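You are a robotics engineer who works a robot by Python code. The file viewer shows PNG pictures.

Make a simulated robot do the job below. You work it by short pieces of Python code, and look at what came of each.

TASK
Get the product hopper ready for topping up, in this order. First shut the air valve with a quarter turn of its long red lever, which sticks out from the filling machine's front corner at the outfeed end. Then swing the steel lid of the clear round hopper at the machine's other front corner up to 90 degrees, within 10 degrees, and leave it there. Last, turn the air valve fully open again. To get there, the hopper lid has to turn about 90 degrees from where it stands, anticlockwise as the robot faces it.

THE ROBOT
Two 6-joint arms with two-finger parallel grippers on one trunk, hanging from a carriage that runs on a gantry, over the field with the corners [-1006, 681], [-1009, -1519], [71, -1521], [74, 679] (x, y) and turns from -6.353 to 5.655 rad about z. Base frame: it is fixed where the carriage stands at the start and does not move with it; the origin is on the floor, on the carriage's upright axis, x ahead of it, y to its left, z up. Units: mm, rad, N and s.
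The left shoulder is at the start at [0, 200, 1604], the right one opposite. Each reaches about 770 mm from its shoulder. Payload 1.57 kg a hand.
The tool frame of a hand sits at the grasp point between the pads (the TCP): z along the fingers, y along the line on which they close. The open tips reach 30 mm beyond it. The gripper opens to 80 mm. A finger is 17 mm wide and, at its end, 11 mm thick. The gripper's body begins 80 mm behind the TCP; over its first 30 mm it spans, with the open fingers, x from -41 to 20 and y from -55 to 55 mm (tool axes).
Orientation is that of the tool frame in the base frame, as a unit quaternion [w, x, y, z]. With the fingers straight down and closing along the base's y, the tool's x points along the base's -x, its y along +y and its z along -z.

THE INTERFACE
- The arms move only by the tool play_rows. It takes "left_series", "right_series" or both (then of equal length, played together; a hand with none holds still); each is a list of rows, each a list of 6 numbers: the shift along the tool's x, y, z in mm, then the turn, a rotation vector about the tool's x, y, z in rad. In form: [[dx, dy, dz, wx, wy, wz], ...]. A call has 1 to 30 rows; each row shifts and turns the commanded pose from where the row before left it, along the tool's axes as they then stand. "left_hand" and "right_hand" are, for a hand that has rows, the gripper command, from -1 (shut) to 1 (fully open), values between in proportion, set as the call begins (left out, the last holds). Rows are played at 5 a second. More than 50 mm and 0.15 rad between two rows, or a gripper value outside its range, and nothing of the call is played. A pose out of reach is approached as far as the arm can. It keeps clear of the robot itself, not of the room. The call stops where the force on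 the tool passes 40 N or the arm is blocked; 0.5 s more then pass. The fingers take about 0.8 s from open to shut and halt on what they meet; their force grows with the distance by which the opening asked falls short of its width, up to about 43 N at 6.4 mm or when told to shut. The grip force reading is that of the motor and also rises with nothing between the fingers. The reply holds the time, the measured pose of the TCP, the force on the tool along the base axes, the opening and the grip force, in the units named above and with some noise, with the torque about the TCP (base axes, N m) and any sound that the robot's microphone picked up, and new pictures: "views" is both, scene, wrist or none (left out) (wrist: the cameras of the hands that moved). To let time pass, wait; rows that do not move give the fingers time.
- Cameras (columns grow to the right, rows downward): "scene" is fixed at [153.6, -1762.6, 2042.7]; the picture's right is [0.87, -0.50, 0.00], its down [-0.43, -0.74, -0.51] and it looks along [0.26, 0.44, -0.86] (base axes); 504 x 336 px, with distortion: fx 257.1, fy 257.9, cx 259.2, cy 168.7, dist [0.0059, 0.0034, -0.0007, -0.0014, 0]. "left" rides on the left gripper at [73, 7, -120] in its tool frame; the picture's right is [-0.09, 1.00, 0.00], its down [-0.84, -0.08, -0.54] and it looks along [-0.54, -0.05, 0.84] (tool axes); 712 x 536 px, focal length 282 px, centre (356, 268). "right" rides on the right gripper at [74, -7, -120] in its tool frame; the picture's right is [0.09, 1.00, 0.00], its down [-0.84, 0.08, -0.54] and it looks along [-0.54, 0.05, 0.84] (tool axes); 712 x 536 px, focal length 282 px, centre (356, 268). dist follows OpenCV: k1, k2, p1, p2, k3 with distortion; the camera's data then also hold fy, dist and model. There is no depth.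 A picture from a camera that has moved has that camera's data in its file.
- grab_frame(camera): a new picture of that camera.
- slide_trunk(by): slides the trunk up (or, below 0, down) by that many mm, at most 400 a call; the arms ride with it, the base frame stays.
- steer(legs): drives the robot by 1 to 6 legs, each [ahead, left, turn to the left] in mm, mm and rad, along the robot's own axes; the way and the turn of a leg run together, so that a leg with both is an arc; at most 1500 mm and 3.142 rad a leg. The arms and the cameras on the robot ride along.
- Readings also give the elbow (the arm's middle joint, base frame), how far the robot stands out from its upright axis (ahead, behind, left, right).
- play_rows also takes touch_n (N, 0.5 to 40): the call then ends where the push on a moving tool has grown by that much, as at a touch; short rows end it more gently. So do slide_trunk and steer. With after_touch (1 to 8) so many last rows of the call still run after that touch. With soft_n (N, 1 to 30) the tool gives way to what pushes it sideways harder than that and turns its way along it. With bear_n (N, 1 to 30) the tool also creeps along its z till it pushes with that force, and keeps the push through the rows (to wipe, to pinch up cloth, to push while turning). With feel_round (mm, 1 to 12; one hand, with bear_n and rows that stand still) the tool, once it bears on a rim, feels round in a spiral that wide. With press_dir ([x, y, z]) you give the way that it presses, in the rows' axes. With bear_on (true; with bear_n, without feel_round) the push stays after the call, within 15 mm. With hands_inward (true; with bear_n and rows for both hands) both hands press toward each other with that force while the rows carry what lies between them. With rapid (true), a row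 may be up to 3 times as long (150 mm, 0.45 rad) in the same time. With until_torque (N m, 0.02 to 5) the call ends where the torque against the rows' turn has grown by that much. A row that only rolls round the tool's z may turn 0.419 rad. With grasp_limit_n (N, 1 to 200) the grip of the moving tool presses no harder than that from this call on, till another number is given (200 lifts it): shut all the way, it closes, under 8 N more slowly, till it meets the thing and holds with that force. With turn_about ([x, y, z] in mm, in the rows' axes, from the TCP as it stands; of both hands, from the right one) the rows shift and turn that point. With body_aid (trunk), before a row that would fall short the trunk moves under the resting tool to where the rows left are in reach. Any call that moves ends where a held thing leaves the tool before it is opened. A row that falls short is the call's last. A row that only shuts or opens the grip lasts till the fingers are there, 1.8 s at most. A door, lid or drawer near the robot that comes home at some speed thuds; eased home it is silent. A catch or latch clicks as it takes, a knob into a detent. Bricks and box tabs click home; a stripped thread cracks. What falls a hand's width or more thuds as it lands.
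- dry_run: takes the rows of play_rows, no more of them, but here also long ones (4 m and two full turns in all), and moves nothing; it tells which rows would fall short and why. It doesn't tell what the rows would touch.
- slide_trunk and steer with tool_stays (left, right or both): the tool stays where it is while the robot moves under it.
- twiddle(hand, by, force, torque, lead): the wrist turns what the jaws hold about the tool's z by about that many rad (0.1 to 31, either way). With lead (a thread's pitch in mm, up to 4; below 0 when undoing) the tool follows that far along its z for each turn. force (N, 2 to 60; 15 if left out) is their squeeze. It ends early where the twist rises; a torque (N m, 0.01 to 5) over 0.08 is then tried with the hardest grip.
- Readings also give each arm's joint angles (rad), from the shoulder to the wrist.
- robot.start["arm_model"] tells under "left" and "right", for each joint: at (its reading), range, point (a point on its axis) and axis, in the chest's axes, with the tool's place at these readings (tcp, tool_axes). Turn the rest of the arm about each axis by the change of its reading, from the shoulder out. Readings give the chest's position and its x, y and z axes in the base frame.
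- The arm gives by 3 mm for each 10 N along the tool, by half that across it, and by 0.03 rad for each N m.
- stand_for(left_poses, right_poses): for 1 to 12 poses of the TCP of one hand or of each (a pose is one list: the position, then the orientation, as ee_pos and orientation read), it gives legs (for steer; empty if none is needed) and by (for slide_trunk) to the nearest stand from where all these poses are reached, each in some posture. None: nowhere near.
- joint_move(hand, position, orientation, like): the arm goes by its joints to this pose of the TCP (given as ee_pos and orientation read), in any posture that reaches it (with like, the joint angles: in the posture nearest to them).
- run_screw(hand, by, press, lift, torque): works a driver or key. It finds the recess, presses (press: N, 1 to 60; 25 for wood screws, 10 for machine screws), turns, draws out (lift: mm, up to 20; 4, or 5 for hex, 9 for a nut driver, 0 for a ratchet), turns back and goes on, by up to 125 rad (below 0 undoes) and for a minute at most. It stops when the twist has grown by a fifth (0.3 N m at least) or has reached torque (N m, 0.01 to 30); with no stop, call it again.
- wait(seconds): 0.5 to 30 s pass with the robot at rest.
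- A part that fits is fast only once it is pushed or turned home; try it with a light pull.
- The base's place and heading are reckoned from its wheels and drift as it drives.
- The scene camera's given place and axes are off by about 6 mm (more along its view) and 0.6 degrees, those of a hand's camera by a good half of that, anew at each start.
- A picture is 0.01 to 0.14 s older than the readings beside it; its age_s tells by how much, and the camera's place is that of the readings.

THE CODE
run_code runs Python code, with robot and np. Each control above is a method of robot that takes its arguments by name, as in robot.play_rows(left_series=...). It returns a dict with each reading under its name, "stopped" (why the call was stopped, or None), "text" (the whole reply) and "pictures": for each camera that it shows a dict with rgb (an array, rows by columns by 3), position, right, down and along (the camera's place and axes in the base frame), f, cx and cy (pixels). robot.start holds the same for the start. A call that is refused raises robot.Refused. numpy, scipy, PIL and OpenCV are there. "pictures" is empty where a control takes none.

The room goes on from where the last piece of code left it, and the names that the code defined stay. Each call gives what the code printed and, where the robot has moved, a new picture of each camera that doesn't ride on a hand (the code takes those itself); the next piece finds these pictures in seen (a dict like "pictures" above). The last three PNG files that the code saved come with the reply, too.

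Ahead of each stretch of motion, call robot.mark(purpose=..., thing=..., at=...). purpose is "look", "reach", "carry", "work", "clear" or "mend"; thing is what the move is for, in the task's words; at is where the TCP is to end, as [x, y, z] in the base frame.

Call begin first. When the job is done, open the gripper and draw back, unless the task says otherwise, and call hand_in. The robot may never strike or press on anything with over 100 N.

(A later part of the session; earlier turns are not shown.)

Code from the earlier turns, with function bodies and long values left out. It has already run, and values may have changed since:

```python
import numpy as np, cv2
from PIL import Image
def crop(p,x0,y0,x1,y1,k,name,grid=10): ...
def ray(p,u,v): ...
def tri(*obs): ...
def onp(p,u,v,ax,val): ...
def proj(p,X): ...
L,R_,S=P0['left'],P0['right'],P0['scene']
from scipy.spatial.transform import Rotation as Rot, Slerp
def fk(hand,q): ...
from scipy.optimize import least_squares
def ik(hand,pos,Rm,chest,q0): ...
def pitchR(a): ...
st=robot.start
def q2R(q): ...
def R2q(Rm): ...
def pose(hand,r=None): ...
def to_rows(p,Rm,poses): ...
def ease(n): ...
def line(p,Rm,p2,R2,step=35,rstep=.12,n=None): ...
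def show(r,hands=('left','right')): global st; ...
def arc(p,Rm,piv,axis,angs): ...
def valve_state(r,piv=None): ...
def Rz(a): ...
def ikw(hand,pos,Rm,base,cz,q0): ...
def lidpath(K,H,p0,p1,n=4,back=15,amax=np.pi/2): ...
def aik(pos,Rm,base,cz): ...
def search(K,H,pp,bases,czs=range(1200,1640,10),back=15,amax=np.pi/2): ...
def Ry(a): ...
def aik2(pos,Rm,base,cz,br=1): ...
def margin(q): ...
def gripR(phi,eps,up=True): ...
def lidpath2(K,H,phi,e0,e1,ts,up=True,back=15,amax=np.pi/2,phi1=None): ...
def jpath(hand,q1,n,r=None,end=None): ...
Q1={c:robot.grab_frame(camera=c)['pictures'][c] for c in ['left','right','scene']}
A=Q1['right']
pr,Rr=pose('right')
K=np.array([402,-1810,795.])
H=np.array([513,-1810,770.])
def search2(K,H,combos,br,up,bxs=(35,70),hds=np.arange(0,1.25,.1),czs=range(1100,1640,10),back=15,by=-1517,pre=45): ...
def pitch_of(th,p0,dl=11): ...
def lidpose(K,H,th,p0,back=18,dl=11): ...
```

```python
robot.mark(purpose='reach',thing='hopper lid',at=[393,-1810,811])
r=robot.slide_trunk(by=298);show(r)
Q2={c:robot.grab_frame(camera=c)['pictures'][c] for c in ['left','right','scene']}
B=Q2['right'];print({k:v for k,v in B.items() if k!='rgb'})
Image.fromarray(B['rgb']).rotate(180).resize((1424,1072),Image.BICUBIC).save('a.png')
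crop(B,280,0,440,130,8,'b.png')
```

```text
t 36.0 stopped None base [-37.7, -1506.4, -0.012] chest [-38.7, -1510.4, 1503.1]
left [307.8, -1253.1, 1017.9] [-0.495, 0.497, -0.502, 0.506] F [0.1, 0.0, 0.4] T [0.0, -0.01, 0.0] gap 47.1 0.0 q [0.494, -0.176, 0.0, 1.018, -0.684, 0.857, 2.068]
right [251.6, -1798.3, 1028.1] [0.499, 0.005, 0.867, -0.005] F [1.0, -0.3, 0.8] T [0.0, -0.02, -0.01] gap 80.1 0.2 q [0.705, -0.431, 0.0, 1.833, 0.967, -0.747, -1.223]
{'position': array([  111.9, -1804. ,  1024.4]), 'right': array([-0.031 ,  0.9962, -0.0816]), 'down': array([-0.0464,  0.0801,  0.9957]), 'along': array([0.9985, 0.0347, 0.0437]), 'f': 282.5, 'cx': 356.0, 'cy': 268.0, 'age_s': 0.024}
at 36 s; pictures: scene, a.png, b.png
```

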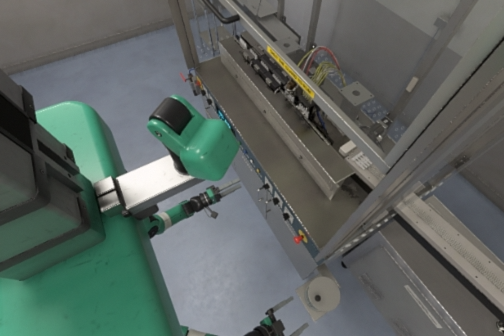

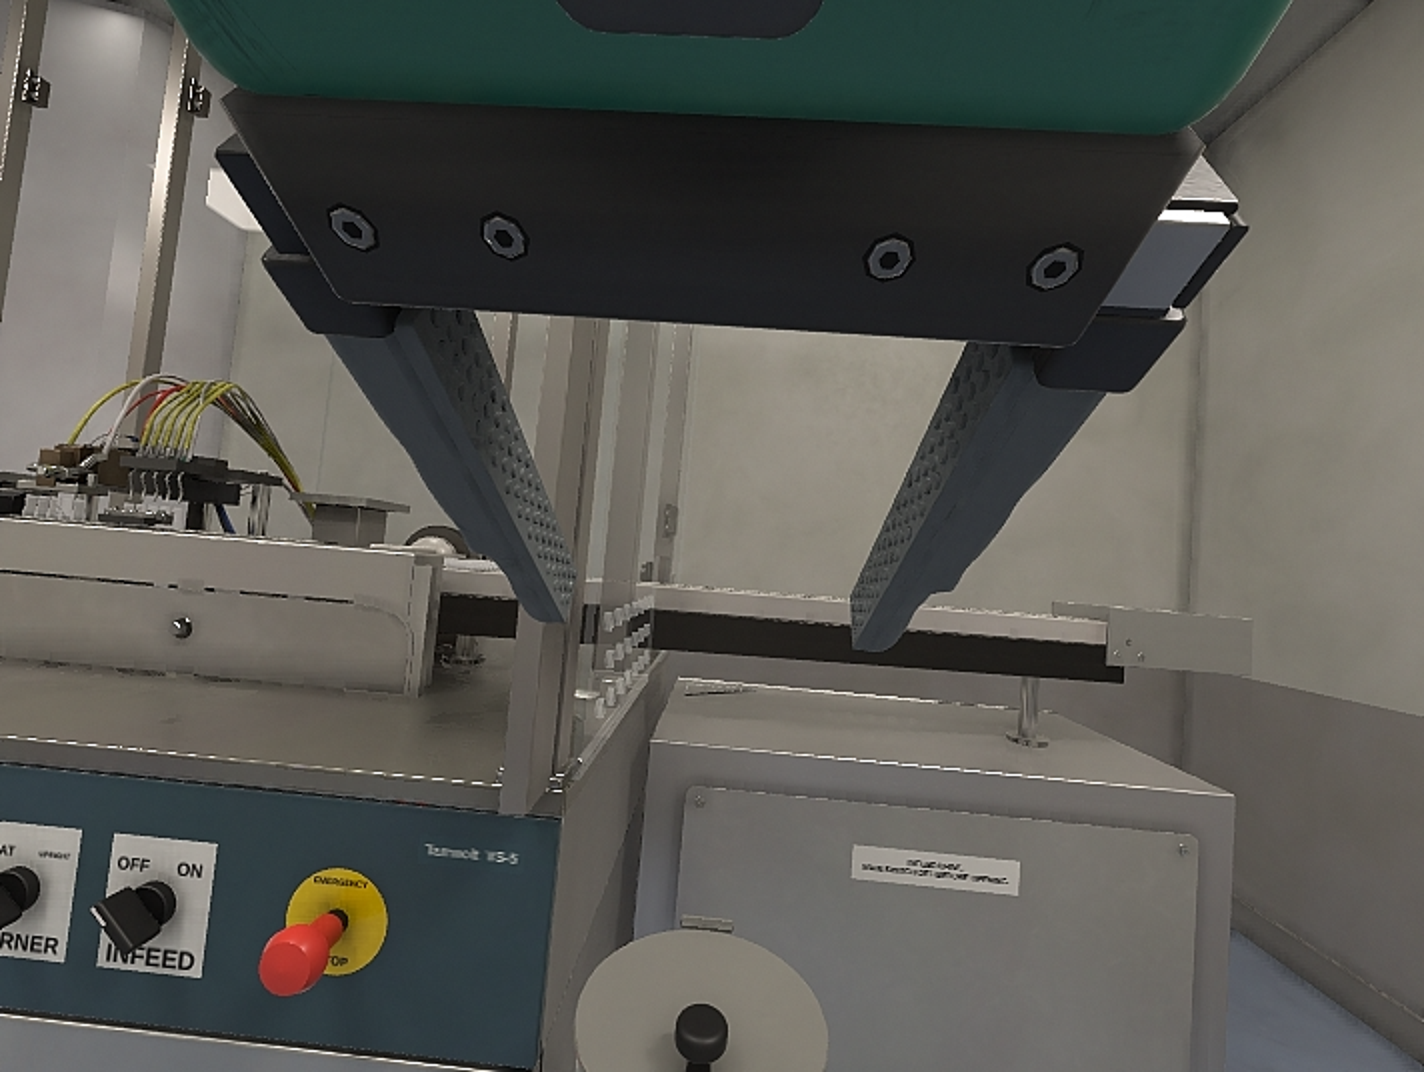

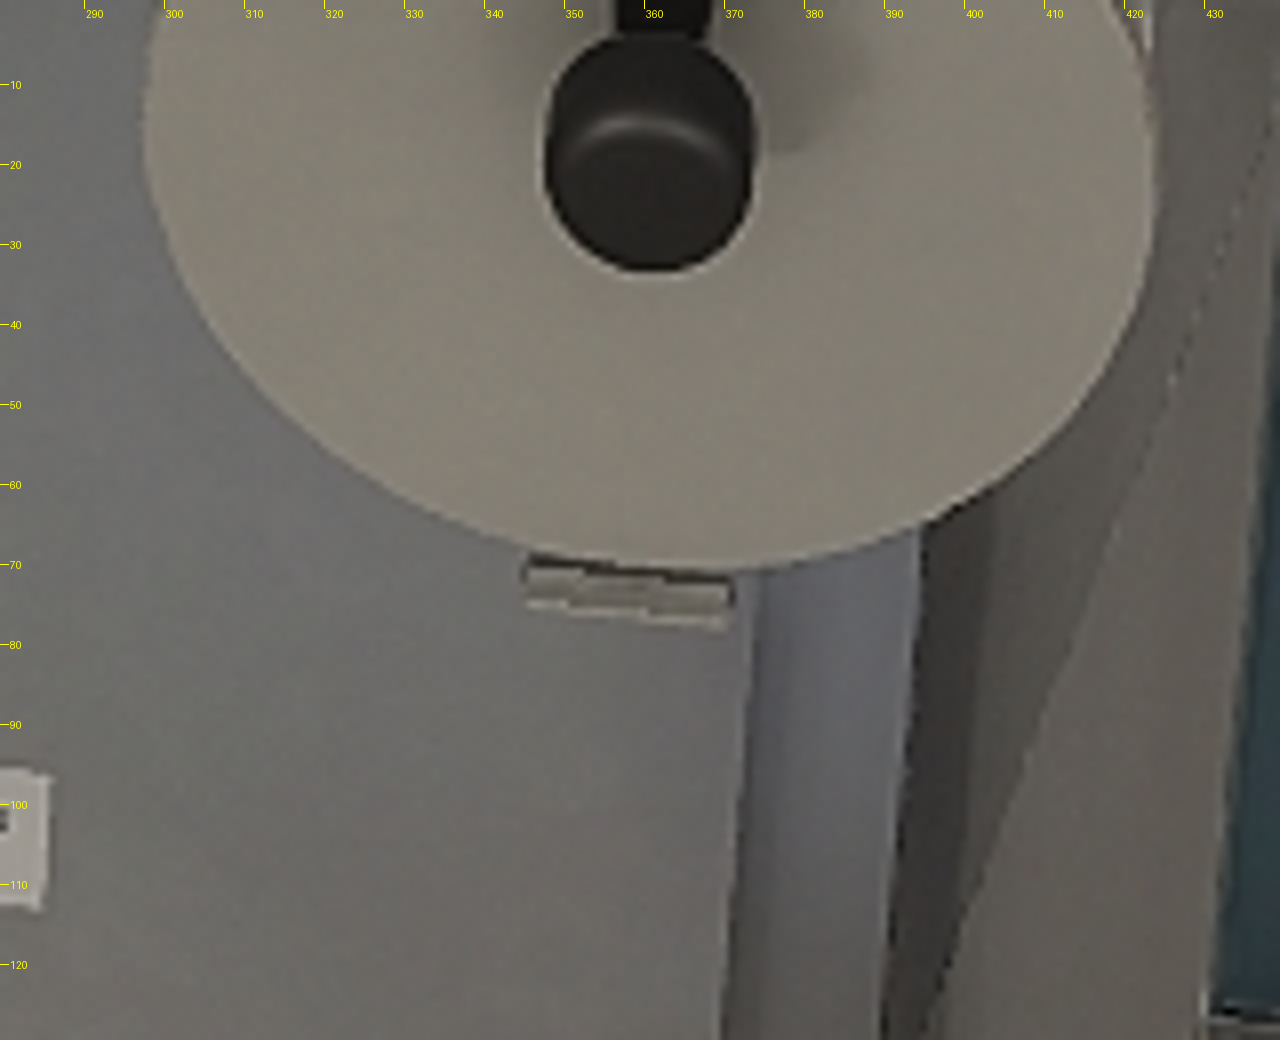

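```python
print('knob',tri((A,335.8,318),(B,360.7,18.5)))
print('hinge',tri((A,340.7,284),(B,358,73.3)))
print('corner',tri((A,412,334),(B,712-280.5,536-409.5)),tri((A,424,217),(B,712-270,536-534)))
print('infeed label',tri((A,577.5,320),(B,712-106.5,536-421)))
ptsB=[(297.5,15),(303,38),(320,55.5),(340,66.5),(365,70.6),(390,66.5),(410,54.5),(421,38),(424,22),(419,3)]
ptsA=[(277.3,287),(300,282.3),(325,281.7),(360,284.8),(385,290),(399,296),(380,300.3),(345,299.6),(310,296.7),(288,292)]
def resid(x):
    cx,cy,zt,rad=x;o=[]
    for u,v in ptsB: 
        oo,d=ray(B,u,v);X=oo+d*(zt-oo[2])/d[2];o.append(np.hypot(X[0]-cx,X[1]-cy)-rad)
    a=np.linspace(0,2*np.pi,1500);C=np.array([proj(A,[cx+rad*np.cos(t),cy+rad*np.sin(t),zt-4]) for t in a])
    for u,v in ptsA: o.append(np.hypot(C[:,0]-u,C[:,1]-v).min())
    return o
f=least_squares(resid,[445,-1810,775,70],diff_step=1e-4);print(f.x,np.round(f.fun,1))
for z in (772,776,780): print(z,onp(B,345,72.3,2,z),onp(B,371,74.5,2,z))
kx=tri((A,335.8,318),(B,360.7,18.5))[0][0]
print(onp(A,323.3,314.5,0,kx),onp(A,323.3,321,0,kx),onp(A,348.5,316.5,0,kx))
zc=tri((A,412,334),(B,712-280.5,536-409.5))[0][2]
print([onp(B,712-u/2,536-v/2,2,zc) for u,v in ((2,767),(300,794),(560,819))])
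```

```text
knob (array([  399. , -1808.5,   793.1]), [0.9, 0.9])
hinge (array([  518.7, -1808. ,   770.5]), [1.3, 1.3])
corner (array([  514.7, -1698.9,   834.7]), [1.4, 1.4]) (array([  515.2, -1698.5,   664.9]), [2.9, 2.9])
infeed label (array([  513.2, -1453.4,   795.9]), [0.3, 0.3])
[  439.43015455 -1809.40633253   772.66323041    69.52777881] [-0.4  1.2 -0.1  0.4 -0.4 -0.5 -0.3 -0.4 -0.2 -0.5  1.4  0.3  0.7  0.6  0.2  1.8  0.7  0.3  0.6  0.2]
772 [  517.  -1827.4   772. ] [  515.9 -1791.1   772. ]
776 [  510.6 -1827.    776. ] [  509.5 -1791.3   776. ]
780 [  504.2 -1826.6   780. ] [  503.1 -1791.6   780. ]
[  399.  -1820.6   790.5] [  399.  -1820.1   797.2] [  399.  -1794.7   790.6]
[array([  510.3, -1293.5,   834.7]), array([  513.9, -1511.9,   834.7]), array([  514.9, -1699.6,   834.7])]
at 36 s; pictures: none, as the robot has not moved
```

```python
K=np.array([399,-1808.5,793.]);H=np.array([517,-1808.5,771.])
bt=(66,-1514,0.32)
pk,Rk=lidpose(K,H,0,30);pre=pk-50*Rk[:,2]
for th in (0,60,70,80,85,90): print(th,aik2(*lidpose(K,H,th,30),bt,1503,-1))
q1=aik2(pre,Rk,bt,1503,-1);print(q1,st['right_joint angles'])
pr,Rr=pose('right');path=jpath('right',q1,9);print([p.round() for p,_ in path])
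rows=to_rows(pr,Rr,path);print(np.round(rows,2))
d=robot.dry_run(right_series=rows);print(d['text'])
if 'every row is in reach' in d['text']:
    robot.mark(purpose='reach',thing='hopper lid',at=[float(v) for v in pk])
    r=robot.play_rows(right_series=rows,right_hand=0.3);show(r,['right'])
    Q3=robot.grab_frame(camera='right')['pictures']['right']
    bx,by,hd=r['robot x, y, heading'];dth=bt[2]-hd
    al=Rz(-(hd+dth/2))[:2,:2]@np.array([bt[0]-bx,bt[1]-by])/np.sinc(dth/2/np.pi)
    r=robot.steer(legs=[[float(al[0]),float(al[1]),float(dth)]]);show(r)
    Q4=robot.grab_frame(camera='right')['pictures']['right']
    Image.fromarray(Q3['rgb']).save('a.png');Image.fromarray(Q4['rgb']).save('b.png')
```

```text
0 [ 0.93492801  0.0661546   0.          0.64780983  0.8400528  -0.39769644 -1.34854294]
60 [ 0.75052731  0.01743619  0.          1.2365426   0.29002137 -0.80088343 -0.58523356]
70 [ 0.70638136  0.09788387  0.          1.18442728  0.22887963 -0.85435404 -0.49960228]
80 [ 0.65130631  0.24853209  0.          1.03520688  0.13842989 -0.95293392 -0.39279091]
85 [ 0.62461868  0.36096914  0.          0.8833558   0.09758271 -0.98451697 -0.3480663 ]
90 [ 0.60069627  0.52299283  0.          0.61123319  0.06423643 -0.95247353 -0.31322113]
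[ 1.02391643 -0.17551044  0.          1.19184328  0.54339474 -0.67614452 -1.07437509] [0.705, -0.431, 0.0, 1.833, 0.967, -0.747, -1.223]
[array([  248., -1805.,  1017.]), array([  241., -1818.,   994.]), array([  229., -1834.,   967.]), array([  217., -1848.,   941.]), array([  202., -1860.,   917.]), array([  186., -1870.,   895.]), array([  169., -1879.,   874.]), array([  155., -1884.,   859.]), array([  148., -1886.,   852.])]
[[ 11.83  -6.79   2.7    0.01   0.03   0.01]
 [ 22.85 -13.59   6.07   0.03   0.06   0.02]
 [ 27.76 -16.21   7.46   0.04   0.07   0.03]
 [ 26.78 -15.34   7.53   0.03   0.07   0.03]
 [ 25.84 -14.43   7.51   0.03   0.07   0.03]
 [ 24.93 -13.47   7.39   0.03   0.07   0.03]
 [ 24.07 -12.48   7.19   0.02   0.07   0.03]
 [ 18.6   -9.3    5.7    0.02   0.05   0.02]
 [  9.05  -4.44   2.91   0.01   0.03   0.01]]
every row is in reach
t 38.2 stopped None base [-37.7, -1506.4, -0.012] chest [-38.7, -1510.4, 1502.9]
right [146.8, -1885.8, 852.8] [0.257, 0.159, 0.952, -0.042] F [0.1, 0.5, 0.2] T [0.02, -0.05, 0.01] gap 51.9 0.0 q [1.035, -0.182, 0.0, 1.199, 0.555, -0.682, -1.096]
right joints allow a turn about the tool's z of [4.014, -1.92]
t 39.9 stopped None base [65.7, -1518.1, 0.323] chest [65.6, -1519.6, 1501.9]
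left [307.4, -1161.6, 1017.9] [-0.571, 0.575, -0.412, 0.417] F [-0.4, 0.3, 0.4] T [-0.03, -0.02, 0.03] gap 47.1 0.0 q [0.494, -0.178, 0.0, 1.025, -0.686, 0.853, 2.073]
right [364.1, -1812.2, 852.9] [0.261, -0.002, 0.965, 0.001] F [0.1, 0.5, -0.6] T [0.01, 0.0, 0.01] gap 51.9 0.1 q [1.033, -0.182, 0.0, 1.203, 0.552, -0.682, -1.089]
at 40 s; pictures: scene, a.png, b.png
```

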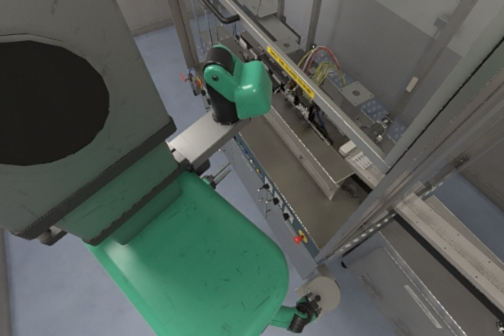

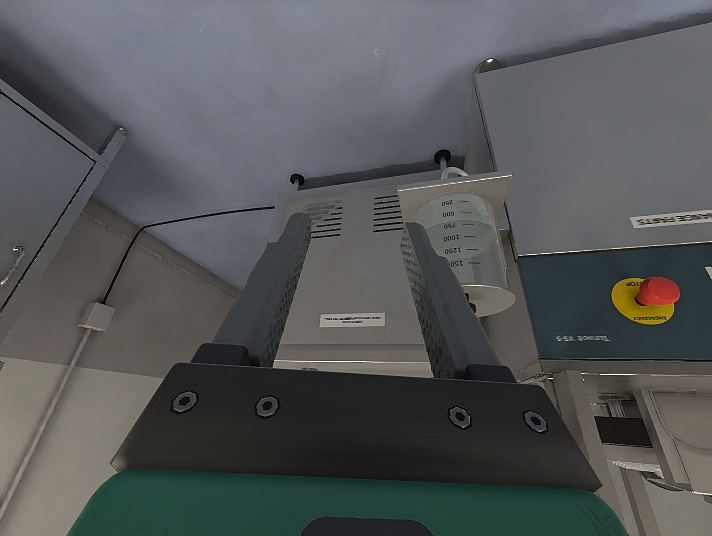

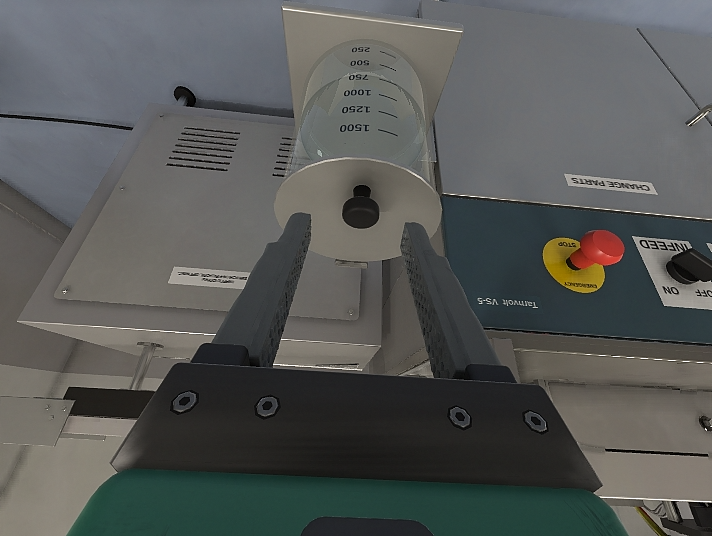

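```python
crop(Q4,265,145,455,280,7,'a.png')
print('pred knob',proj(Q4,K),'hinge',proj(Q4,H))
print('knob',onp(Q4,360.7,212,2,793),'stem',onp(Q4,361.8,191,2,772.7),'hinge',onp(Q4,336,262.5,2,771),onp(Q4,367,265.5,2,771))
print('lid',[onp(Q4,u,v,2,772.7) for u,v in ((362,159),(274.5,203),(442,215),(352,261))])
pr,Rr=pose('right')
print('tips',proj(Q4,pr+Rr@[6,26,30]),proj(Q4,pr+Rr@[6,-26,30]))
print('panel top edge',[onp(Q4,u,v,2,834.7) for u,v in ((484,329),(711,346))])
```

```text
pred knob [362.09647831 209.64315678] hinge [351.91964879 261.47081608]
knob [  401.7 -1809.2   793. ] stem [  402.7 -1809.1   772.7] hinge [  522.4 -1826.    771. ] [  523.7 -1790.9   771. ]
lid [array([  373.1, -1812. ,   772.7]), array([  425.8, -1877.3,   772.7]), array([  421.8, -1741.3,   772.7]), array([  512.8, -1808.6,   772.7])]
tips [403.28366627 228.35358535] [312.53070262 220.58408875]
panel top edge [array([  525.1, -1664.6,   834.7]), array([  529.9, -1400.3,   834.7])]
at 40 s; pictures: a.png
```

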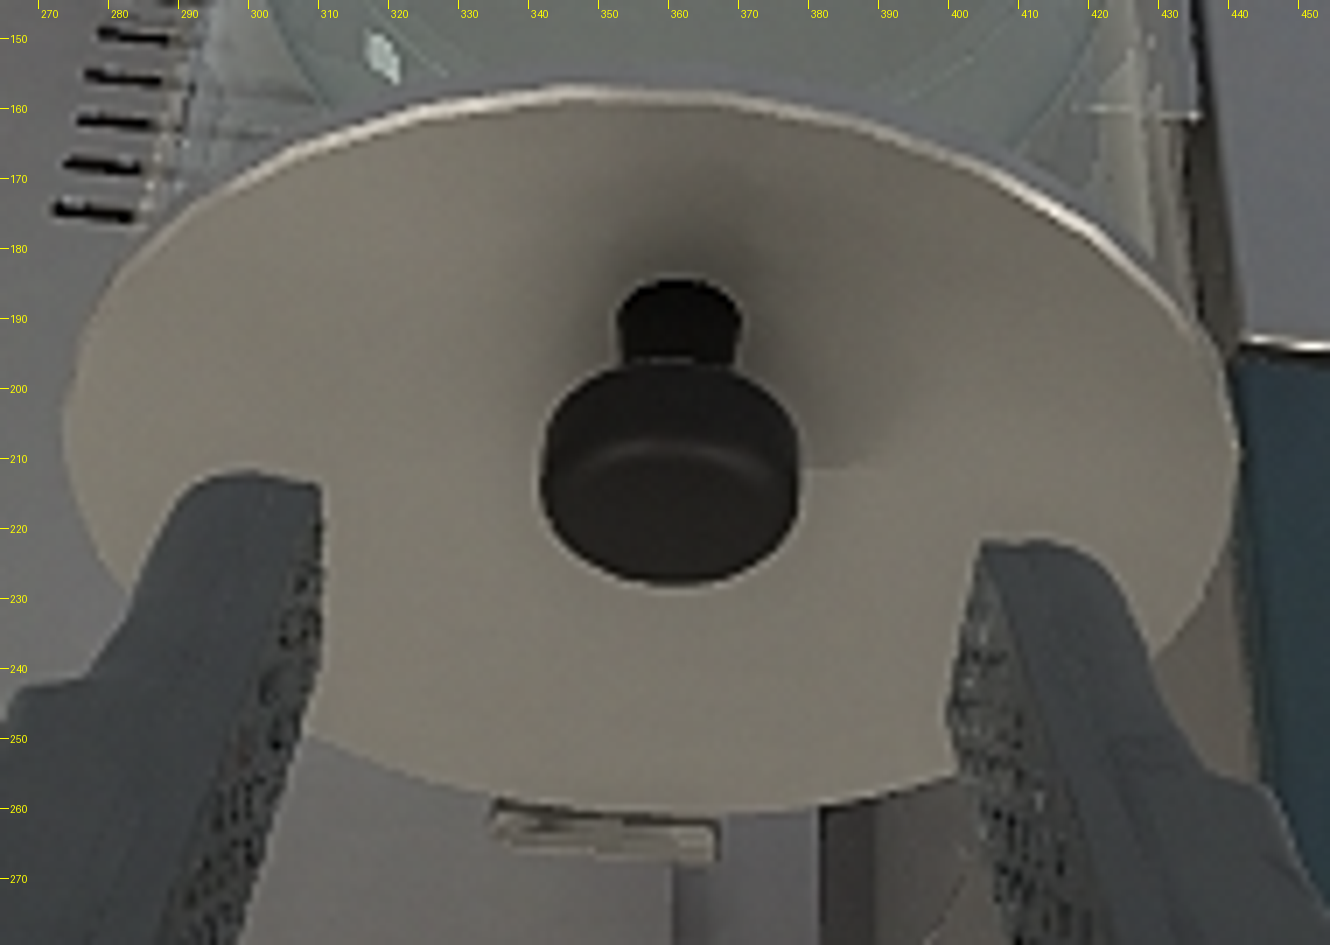

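```python
K=np.array([403,-1808.5,794.5]);H=np.array([522,-1808.5,772.5])
pk,Rk=lidpose(K,H,0,30)
bs=(st['chest position'][0],st['chest position'][1],0.323)
for cz in (1502,1510):
    for th in (0,70,80,85,88,90): print(cz,th,aik2(*lidpose(K,H,th,30,dl=12),bs,cz,-1))
robot.mark(purpose='reach',thing='hopper lid',at=[float(v) for v in pk])
pr,Rr=pose('right')
r=robot.play_rows(right_series=to_rows(pr,Rr,line(pr,Rr,pk,Rk,n=6)),touch_n=6);show(r,['right'])
Q5=robot.grab_frame(camera='right')['pictures']['right']
crop(Q5,245,145,475,320,6,'a.png')
pr,Rr=pose('right');print(proj(Q5,pr+Rr@[0,0,18]))
path=[lidpose(K,H,th,30,dl=12) for th in np.linspace(0,90,19)[1:]]
print(robot.dry_run(right_series=to_rows(pr,Rr,path))['text'])
```

```text
1502 0 [ 0.90152879  0.0498661   0.          0.68948441  0.78376337 -0.39761547 -1.25798789]
1502 70 [ 0.6875524   0.09611186  0.          1.19878917  0.21933829 -0.85539966 -0.47181697]
1502 80 [ 0.63712138  0.24233527  0.          1.05468606  0.13700723 -0.95014012 -0.37439924]
1502 85 [ 0.61205247  0.35179283  0.          0.90966794  0.0981111  -0.98470918 -0.3320129 ]
1502 88 [ 0.59812548  0.43526629  0.          0.77943445  0.0778668  -0.98402917 -0.31079067]
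1502 90 [ 0.58939033  0.50512114  0.          0.65832785  0.06588125 -0.96454461 -0.29858599]
1510 0 [ 0.90152879  0.11346398  0.          0.53179911  0.9722763  -0.33722995 -1.45980292]
1510 70 [ 0.6875524   0.11010264  0.          1.14339452  0.22764451 -0.8150249  -0.48419286]
1510 80 [ 0.63712138  0.25826764  0.          0.99358668  0.14170885 -0.90541072 -0.38223831]
1510 85 [ 0.61205247  0.3724399   0.          0.83753466  0.10171427 -0.93347955 -0.33828527]
1510 88 [ 0.59812548  0.46373423  0.          0.68949185  0.08133865 -0.92274897 -0.31678494]
1510 90 [ 0.58939033  0.54814964  0.          0.53528658  0.06997944 -0.88471601 -0.30538671]
t 42.6 stopped None base [66.0, -1518.1, 0.324] chest [65.9, -1519.7, 1501.9]
right [394.3, -1808.3, 809.4] [0.261, -0.003, 0.965, 0.0] F [0.0, 0.4, -0.2] T [-0.01, -0.04, -0.01] gap 51.9 0.0 q [0.913, 0.058, 0.0, 0.67, 0.82, -0.396, -1.311]
right joints allow a turn about the tool's z of [4.189, -1.745]
[356.88671278 243.26707996]
right hand would fall short: row 17 (row 17: joint 5 at its end (1 is at the shoulder); short by 6.0 mm and 0.035 rad; another posture of the arm reaches the last pose; with body_aid the robot looks for a place from which the rows are in reach)
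at 43 s; pictures: scene, a.png
```

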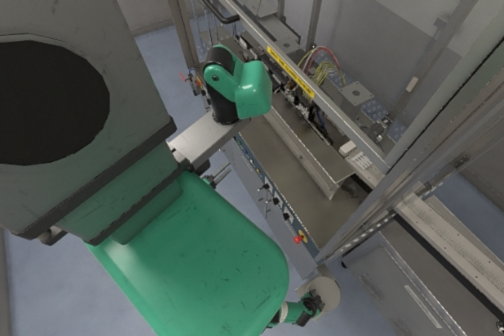

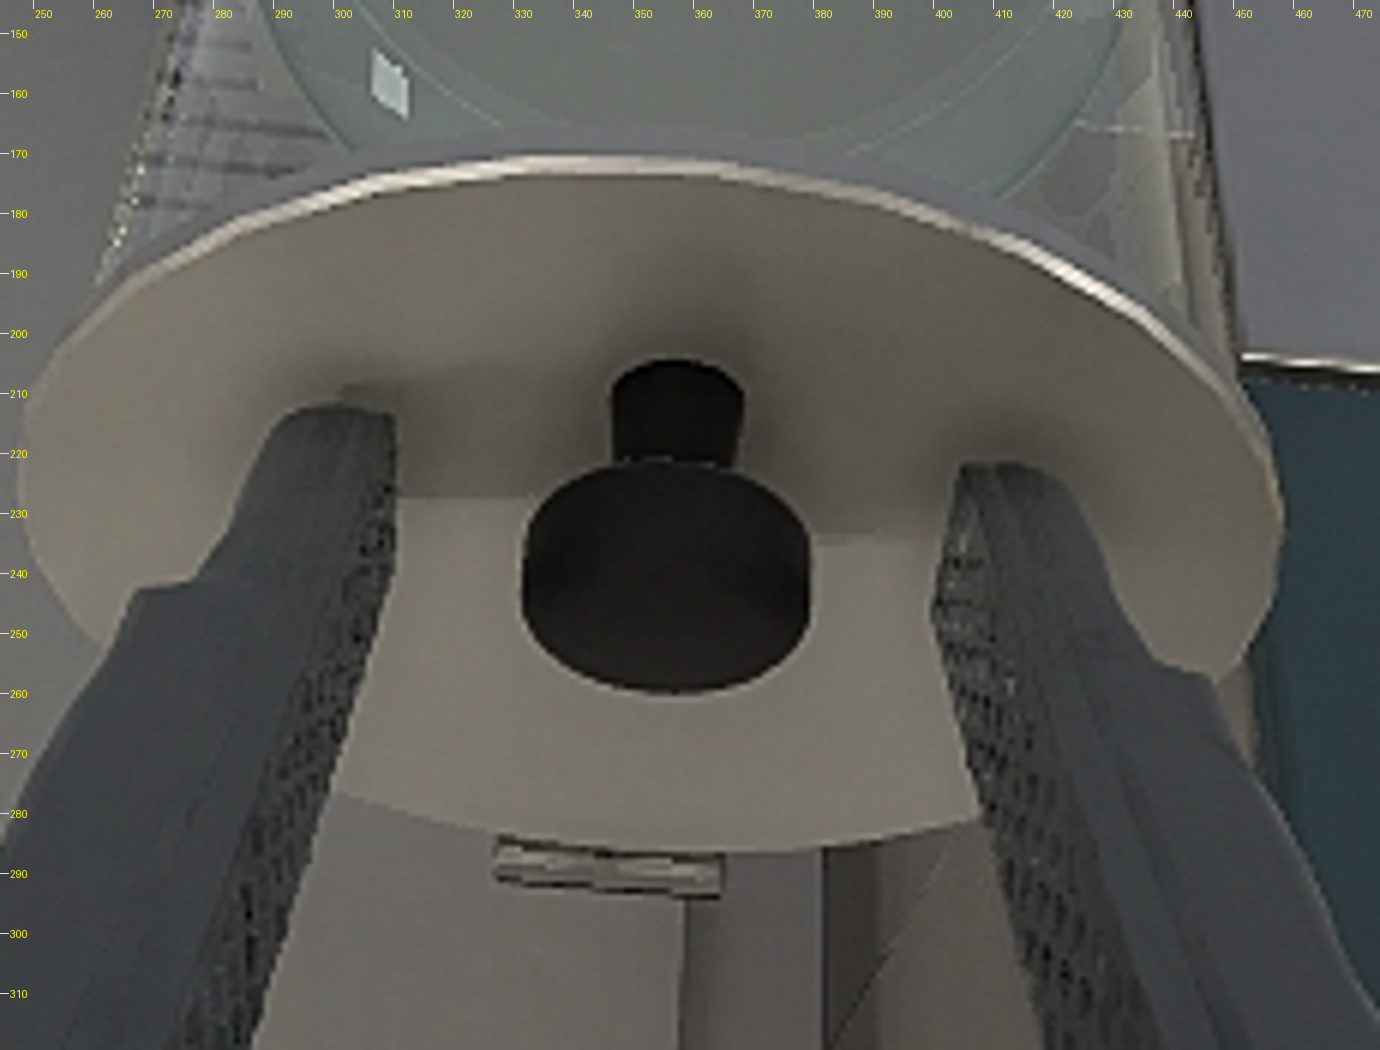

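```python
r=robot.play_rows(right_series=[[0]*6],right_hand=-1,grasp_limit_n=16);show(r,['right'])
Q6=robot.grab_frame(camera='right')['pictures']['right']
def lidpose2(th,K=None,H_=None,dl=12):
    K=globals()['K'] if K is None else K;H_=H if H_ is None else H_
    s=np.clip((th-40)/40,0,1);Q=Ry(np.radians(th))
    Rm=Rot.from_rotvec(Q[:,2]*np.radians(-6*s)).as_matrix()@pitchR(np.radians(pitch_of(th,30,dl)))
    return H_+Q@(K-H_)-18*Rm[:,2],Rm
for th in (70,80,85,88,90): print(th,aik2(*lidpose2(th),bs,1502,-1))
if 18<r['right_finger_gap']<30:
    robot.mark(purpose='work',thing='hopper lid',at=[float(v) for v in lidpose2(90)[0]])
    pr,Rr=pose('right')
    r=robot.play_rows(right_series=to_rows(pr,Rr,[lidpose2(t) for t in 45*ease(14)]),touch_n=16);show(r,['right'])
    Q7=robot.grab_frame(camera='right')['pictures']['right']
    crop(Q7,185,100,535,380,4,'b.png')
crop(Q6,245,145,475,320,5,'a.png')
```

```text
t 45.3 stopped None base [66.0, -1518.1, 0.324] chest [65.9, -1519.6, 1501.9]
right [394.3, -1808.6, 809.3] [0.257, -0.001, 0.966, -0.002] F [0.2, -0.2, 0.3] T [-0.03, 0.0, -0.04] gap 25.6 13.0 q [0.906, 0.056, 0.0, 0.679, 0.787, -0.394, -1.269]
left_mean force [0.08, -0.1, -0.1]
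right_mean force [-0.26, -0.08, -0.05]
right joints allow a turn about the tool's z of [4.189, -1.745]
70 [ 0.62259311  0.07551343  0.          1.2217974   0.08413454 -0.81770073 -0.33333789]
80 [ 0.56176519  0.2175189   0.          1.08517986 -0.01865561 -0.92074055 -0.23139682]
85 [ 0.54245049  0.32563521  0.          0.94590423 -0.04585797 -0.96575773 -0.20535895]
88 [ 0.53171967  0.40634886  0.          0.82343001 -0.06141023 -0.97317108 -0.18977331]
90 [ 0.52499481  0.47169384  0.          0.71350863 -0.07195617 -0.96226358 -0.17839602]
t 49.7 stopped None base [66.0, -1518.1, 0.324] chest [65.6, -1519.7, 1501.9]
right [443.9, -1809.3, 889.4] [0.26, 0.005, 0.966, -0.002] F [-2.1, 0.8, 0.9] T [0.0, 0.08, 0.0] gap 25.6 13.3 q [0.784, -0.054, 0.0, 1.262, 0.326, -0.754, -0.641]
right joints allow a turn about the tool's z of [3.665, -2.269]
at 50 s; pictures: scene, b.png, a.png
```

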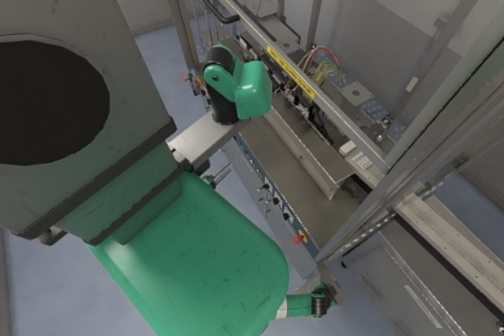

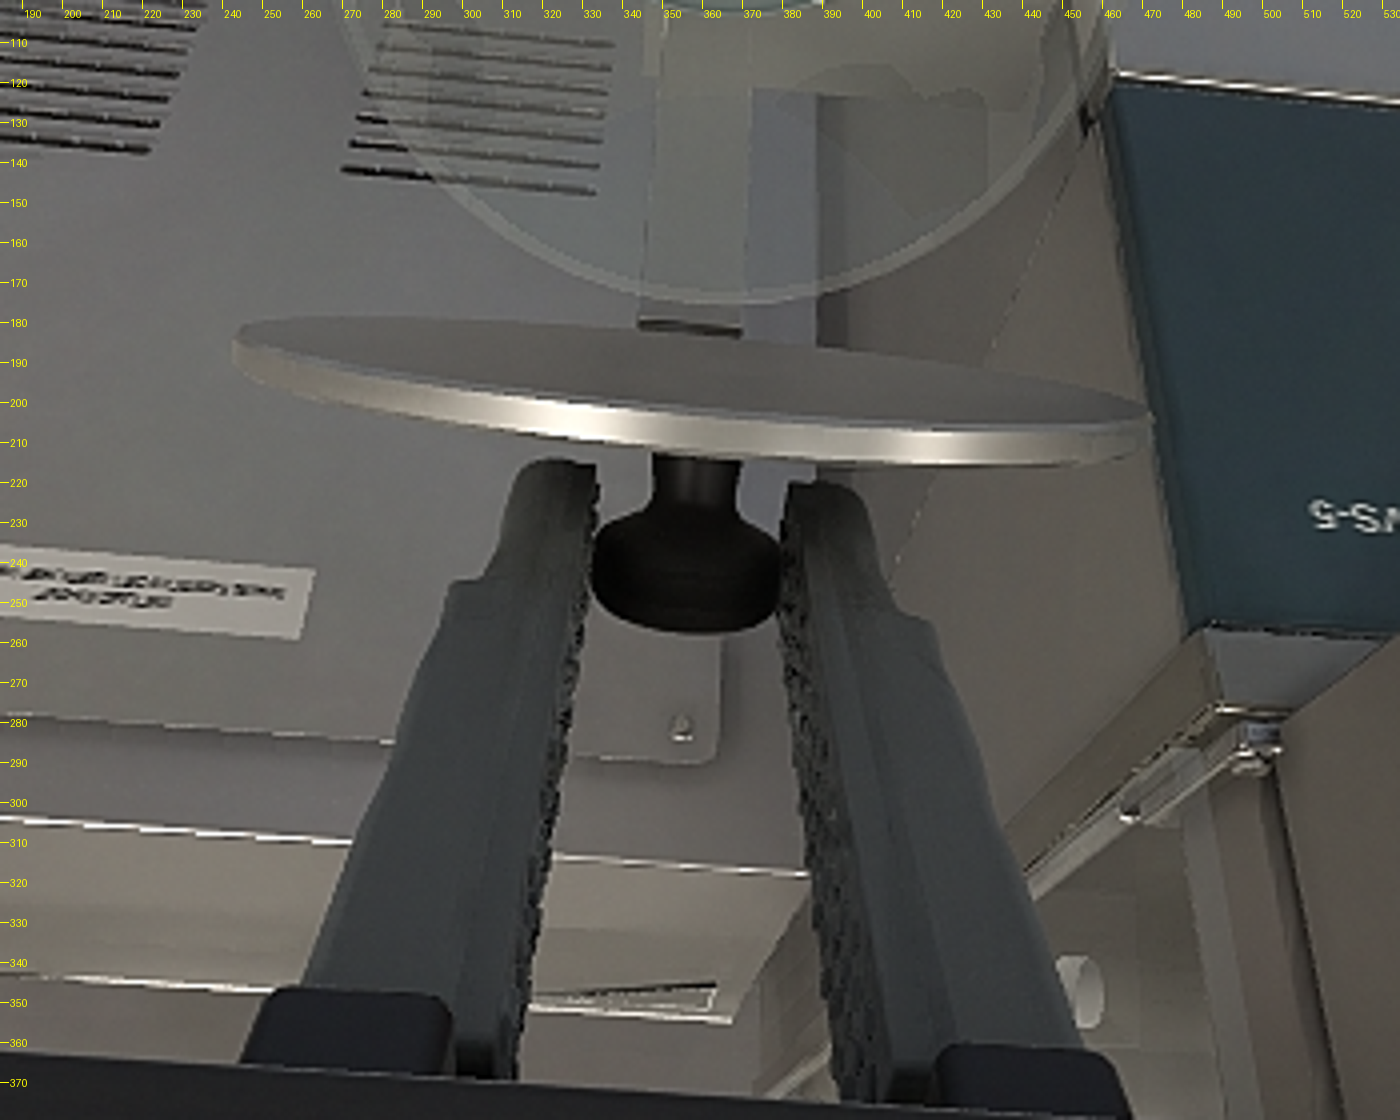

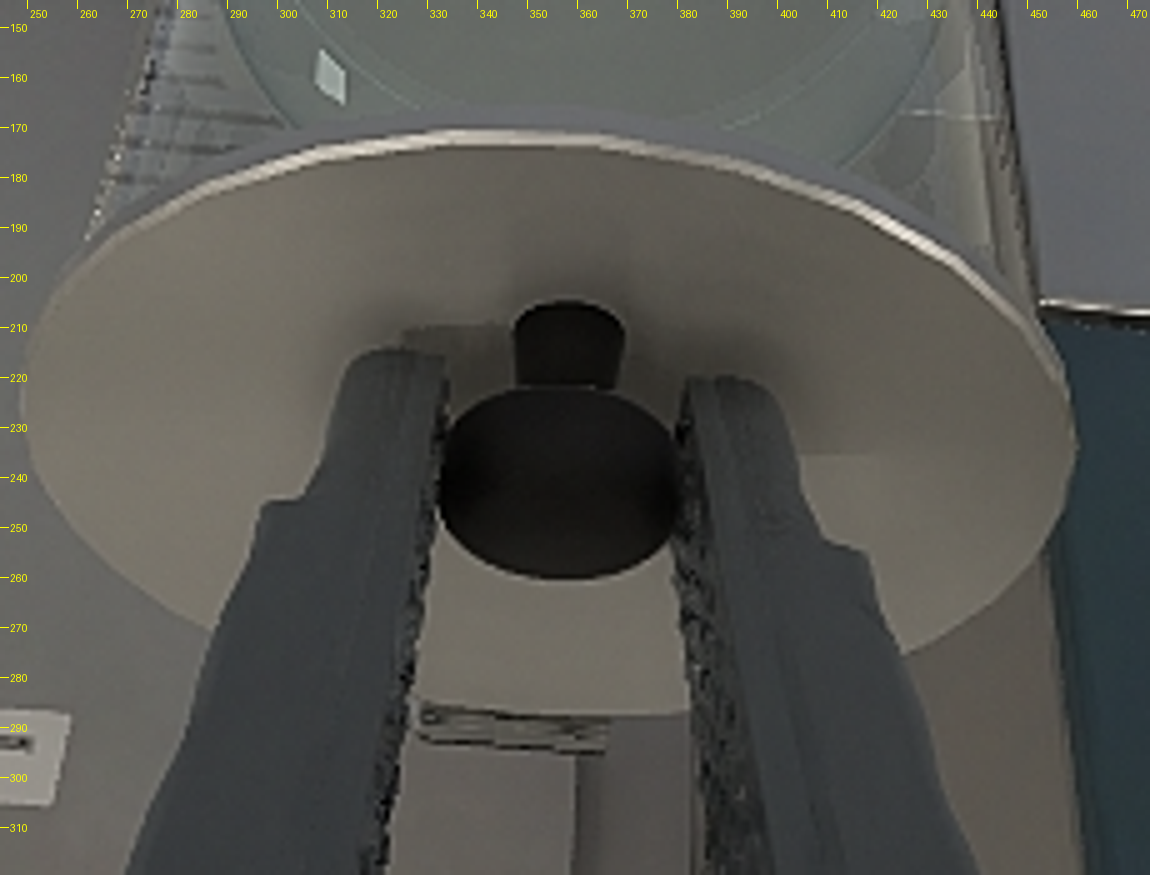

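```python
def lp(th,pitch,lean):
    Q=Ry(np.radians(th));Rm=Rot.from_rotvec(Q[:,2]*np.radians(lean)).as_matrix()@pitchR(np.radians(pitch))
    return H+Q@(K-H)-18*Rm[:,2],Rm
for lean in (0,-6,-10):
  for th in (75,80,83,86,90):
    o=[]
    for dl in (4,6,8,10,12,14,16):
        q=aik2(*lp(th,90-th+dl,lean),bs,1502,-1);o.append(None if q is None else (round(float(q[5]),2),round(float(q[3]),2)))
    print(lean,th,o)
```

```text
0 75 [(-1.0, 1.09), (-0.97, 1.11), (-0.93, 1.13), (-0.9, 1.15), (-0.86, 1.16), (-0.82, 1.17), (-0.77, 1.17)]
0 80 [(-1.05, 0.94), (-1.03, 0.98), (-1.0, 1.01), (-0.97, 1.04), (-0.93, 1.07), (-0.9, 1.09), (-0.86, 1.1)]
0 83 [(-1.05, 0.81), (-1.04, 0.86), (-1.02, 0.91), (-0.99, 0.95), (-0.97, 0.98), (-0.94, 1.01), (-0.9, 1.04)]
0 86 [(-1.02, 0.61), (-1.02, 0.7), (-1.02, 0.77), (-1.0, 0.83), (-0.98, 0.88), (-0.96, 0.92), (-0.93, 0.95)]
0 90 [None, None, (-0.91, 0.41), (-0.96, 0.57), (-0.96, 0.66), (-0.96, 0.74), (-0.95, 0.79)]
-6 75 [(-0.97, 1.12), (-0.94, 1.14), (-0.9, 1.16), (-0.86, 1.17), (-0.81, 1.18), (-0.77, 1.19), (-0.72, 1.2)]
-6 80 [(-1.03, 0.97), (-1.0, 1.01), (-0.97, 1.04), (-0.94, 1.07), (-0.9, 1.1), (-0.86, 1.11), (-0.82, 1.13)]
-6 83 [(-1.04, 0.85), (-1.02, 0.9), (-1.0, 0.95), (-0.97, 0.98), (-0.94, 1.02), (-0.91, 1.05), (-0.87, 1.07)]
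-6 86 [(-1.02, 0.67), (-1.02, 0.75), (-1.01, 0.82), (-0.99, 0.87), (-0.97, 0.92), (-0.94, 0.95), (-0.91, 0.99)]
-6 90 [None, None, (-0.95, 0.52), (-0.96, 0.64), (-0.96, 0.72), (-0.95, 0.78), (-0.93, 0.84)]
-10 75 [(-0.96, 1.12), (-0.92, 1.14), (-0.88, 1.16), (-0.84, 1.17), (-0.79, 1.19), (-0.74, 1.19), (-0.7, 1.2)]
-10 80 [(-1.02, 0.97), (-0.99, 1.01), (-0.96, 1.05), (-0.93, 1.07), (-0.89, 1.1), (-0.85, 1.12), (-0.8, 1.13)]
-10 83 [(-1.03, 0.85), (-1.01, 0.9), (-0.99, 0.95), (-0.96, 0.99), (-0.93, 1.02), (-0.89, 1.05), (-0.86, 1.07)]
-10 86 [(-1.01, 0.67), (-1.01, 0.76), (-1.0, 0.82), (-0.98, 0.87), (-0.96, 0.92), (-0.93, 0.96), (-0.9, 0.99)]
-10 90 [None, (-0.85, 0.27), (-0.94, 0.53), (-0.96, 0.64), (-0.95, 0.73), (-0.94, 0.79), (-0.92, 0.84)]
at 50 s; pictures: none, as the robot has not moved
```

```python
robot.mark(purpose='work',thing='hopper lid',at=[float(v) for v in lidpose(K,H,90,30)[0]])
r=robot.slide_trunk(by=12,tool_stays='right');show(r,['right'])
pr,Rr=pose('right')
rows=to_rows(pr,Rr,[lidpose(K,H,t,30,dl=12) for t in 45+45*ease(15)])
d=robot.dry_run(right_series=rows);print(d['text'])
if 'every row is in reach' in d['text']:
    r=robot.play_rows(right_series=rows,touch_n=14);show(r,['right'])
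    Q8=robot.grab_frame(camera='right')['pictures']['right']
    Image.fromarray(Q8['rgb']).resize((1424,1072),Image.BICUBIC).save('a.png')
```

```text
t 50.5 stopped None base [66.0, -1518.2, 0.324] chest [65.3, -1517.8, 1514.1]
right [444.9, -1808.0, 889.4] [0.258, 0.004, 0.966, -0.002] F [-3.4, -0.8, 2.7] T [0.1, 0.03, 0.01] gap 25.6 12.6 q [0.777, -0.026, 0.0, 1.176, 0.335, -0.7, -0.654]
every row is in reach
t 55.3 stopped None base [66.0, -1518.2, 0.324] chest [65.3, -1517.9, 1514.0]
right [539.0, -1808.6, 907.7] [0.104, 0.002, 0.995, -0.004] F [0.9, -2.9, -4.9] T [-0.04, 0.0, -0.04] gap 25.6 13.5 q [0.59, 0.576, 0.0, 0.45, 0.068, -0.824, -0.304]
right joints allow a turn about the tool's z of [3.316, -2.618]
at 55 s; pictures: scene, a.png
```

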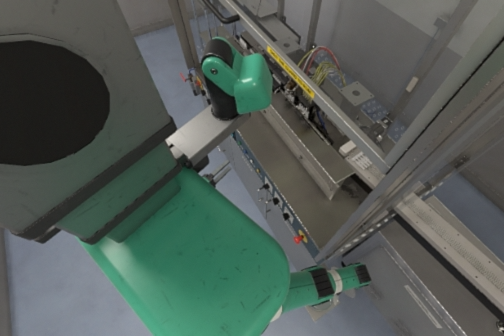

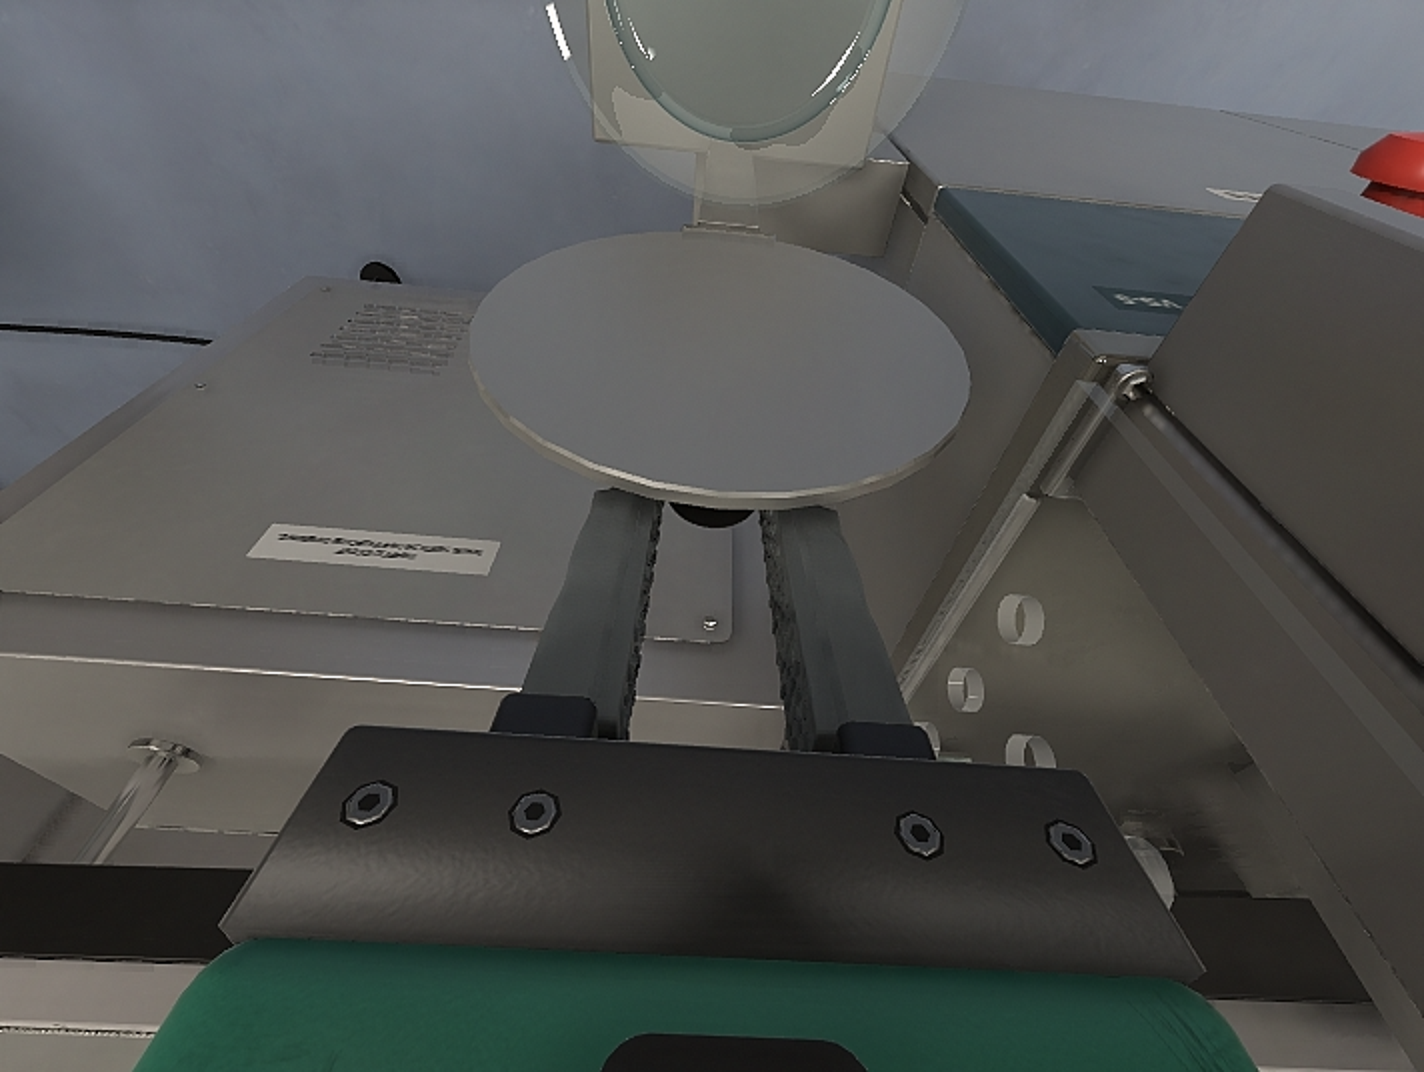

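```python
def fit_lid(p,pts,rad=69.7,x0=(518,-1808,850,90)):
    def res(x):
        c=np.array(x[:3]);n=Ry(np.radians(x[3]))[:,2];o=[]
        for u,v in pts:
            oo,d=ray(p,u,v);X=oo+d*((c-oo)@n)/(d@n);o.append(np.linalg.norm(X-c)-rad)
        return o
    f=least_squares(res,x0);return f.x.round(1),f.fun.round(1)
pts=[(469,340),(485,297),(530,262),(600,238),(660,231),(800,247),(880,277),(940,319),(970,375),(955,420),(900,463),(830,485),(750,492),(660,482),(580,455),(510,410),(478,372)]
print(fit_lid(Q8,[((u-.5)/2,(v-.5)/2) for u,v in pts]))
from scipy.interpolate import PchipInterpolator
pr,Rr=pose('right');tip=pr+30*Rr[:,2];print(tip)
W=np.array([[tip[0],tip[2],12],[547,888,16.5],[547.5,902,23],[546,922,31],[538,945,38],[515,965,44],[480,978,49],[440,985,53],[405,988,56],[385,989,57]])
tt=np.r_[0.5,1,1.5,2,2.6,3.3,4,5,6,7,8,9]
path=[]
for x,z,a in PchipInterpolator(np.arange(len(W)),W)(tt):
    Rm=pitchR(np.radians(a));path.append((np.array([x,pr[1],z])-30*Rm[:,2],Rm))
bs=(65.3,-1518,.324)
for a,b in path: print(a.round(),aik2(a,b,bs,1514,-1).round(2))
```

```text
(array([  514.2, -1809.4,   851. ,    93.2]), array([ 0.2,  0.1, -0.2,  0.3,  0.4, -0.5, -0.4,  0.3,  0.5, -0.3, -0.3,  0. ,  0.4,  0.4, -0.2, -0.6, -0.1]))
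[  545.20297923 -1808.85106383   878.3493609 ]
[  539. -1809.   912.] [ 0.6   0.5   0.    0.62  0.09 -0.88 -0.32]
[  538. -1809.   917.] [ 0.61  0.42  0.    0.76  0.1  -0.91 -0.34]
[  537. -1809.   923.] [ 0.62  0.35  0.    0.89  0.12 -0.92 -0.35]
[  536. -1809.   930.] [ 0.63  0.29  0.    1.01  0.15 -0.92 -0.38]
[  533. -1809.   940.] [ 0.65  0.2   0.    1.14  0.19 -0.89 -0.41]
[  528. -1809.   954.] [ 0.68  0.12  0.    1.27  0.25 -0.86 -0.47]
[  520. -1809.   969.] [ 0.71  0.03  0.    1.39  0.32 -0.83 -0.53]
[  494. -1809.   987.] [ 0.78 -0.1   0.    1.55  0.44 -0.79 -0.66]
[  457. -1809.   998.] [ 0.89 -0.24  0.    1.67  0.63 -0.76 -0.88]
[  416. -1809.  1003.] [ 1.08 -0.36  0.    1.73  0.86 -0.81 -1.19]
[  380. -1809.  1005.] [ 1.33 -0.44  0.    1.74  1.03 -0.95 -1.48]
[  360. -1809.  1005.] [ 1.5  -0.46  0.    1.74  1.07 -1.08 -1.62]
at 55 s; pictures: none, as the robot has not moved
```

```python
path=path[:10]
d=robot.dry_run(right_series=to_rows(pr,Rr,path));print(d['text'])
if 'every row is in reach' in d['text']:
    robot.mark(purpose='clear',thing='hopper lid',at=[float(v) for v in path[-1][0]])
    r=robot.play_rows(right_series=[[0]*6],right_hand=0.7);show(r,['right'])
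    Q9=robot.grab_frame(camera='right')['pictures']['right']
    pr,Rr=pose('right')
    r=robot.play_rows(right_series=to_rows(pr,Rr,path));show(r,['right'])
    Q10=robot.grab_frame(camera='right')['pictures']['right']
    Image.fromarray(Q9['rgb']).save('a.png')
    Image.fromarray(Q10['rgb']).resize((1424,1072),Image.BICUBIC).save('b.png')
```

```text
every row is in reach
t 56.9 stopped None base [66.0, -1518.1, 0.324] chest [65.5, -1517.6, 1514.1]
right [540.7, -1808.4, 909.3] [0.103, 0.002, 0.995, -0.003] F [-0.2, 0.0, 0.1] T [0.02, 0.03, -0.01] gap 68.4 0.1 q [0.588, 0.583, 0.0, 0.436, 0.068, -0.819, -0.304]
left_mean force [-0.07, -0.14, -0.02]
right_mean force [-0.05, -0.93, -0.4]
right joints allow a turn about the tool's z of [3.316, -2.618]
t 59.5 stopped None base [66.0, -1518.1, 0.324] chest [65.5, -1517.7, 1514.1]
right [414.8, -1811.9, 1001.1] [0.448, -0.005, 0.894, 0.001] F [0.7, 0.0, 0.1] T [0.02, 0.01, 0.01] gap 68.4 0.1 q [1.101, -0.353, 0.0, 1.709, 0.883, -0.82, -1.237]
right joints allow a turn about the tool's z of [4.189, -1.745]
at 60 s; pictures: scene, a.png, b.png
```

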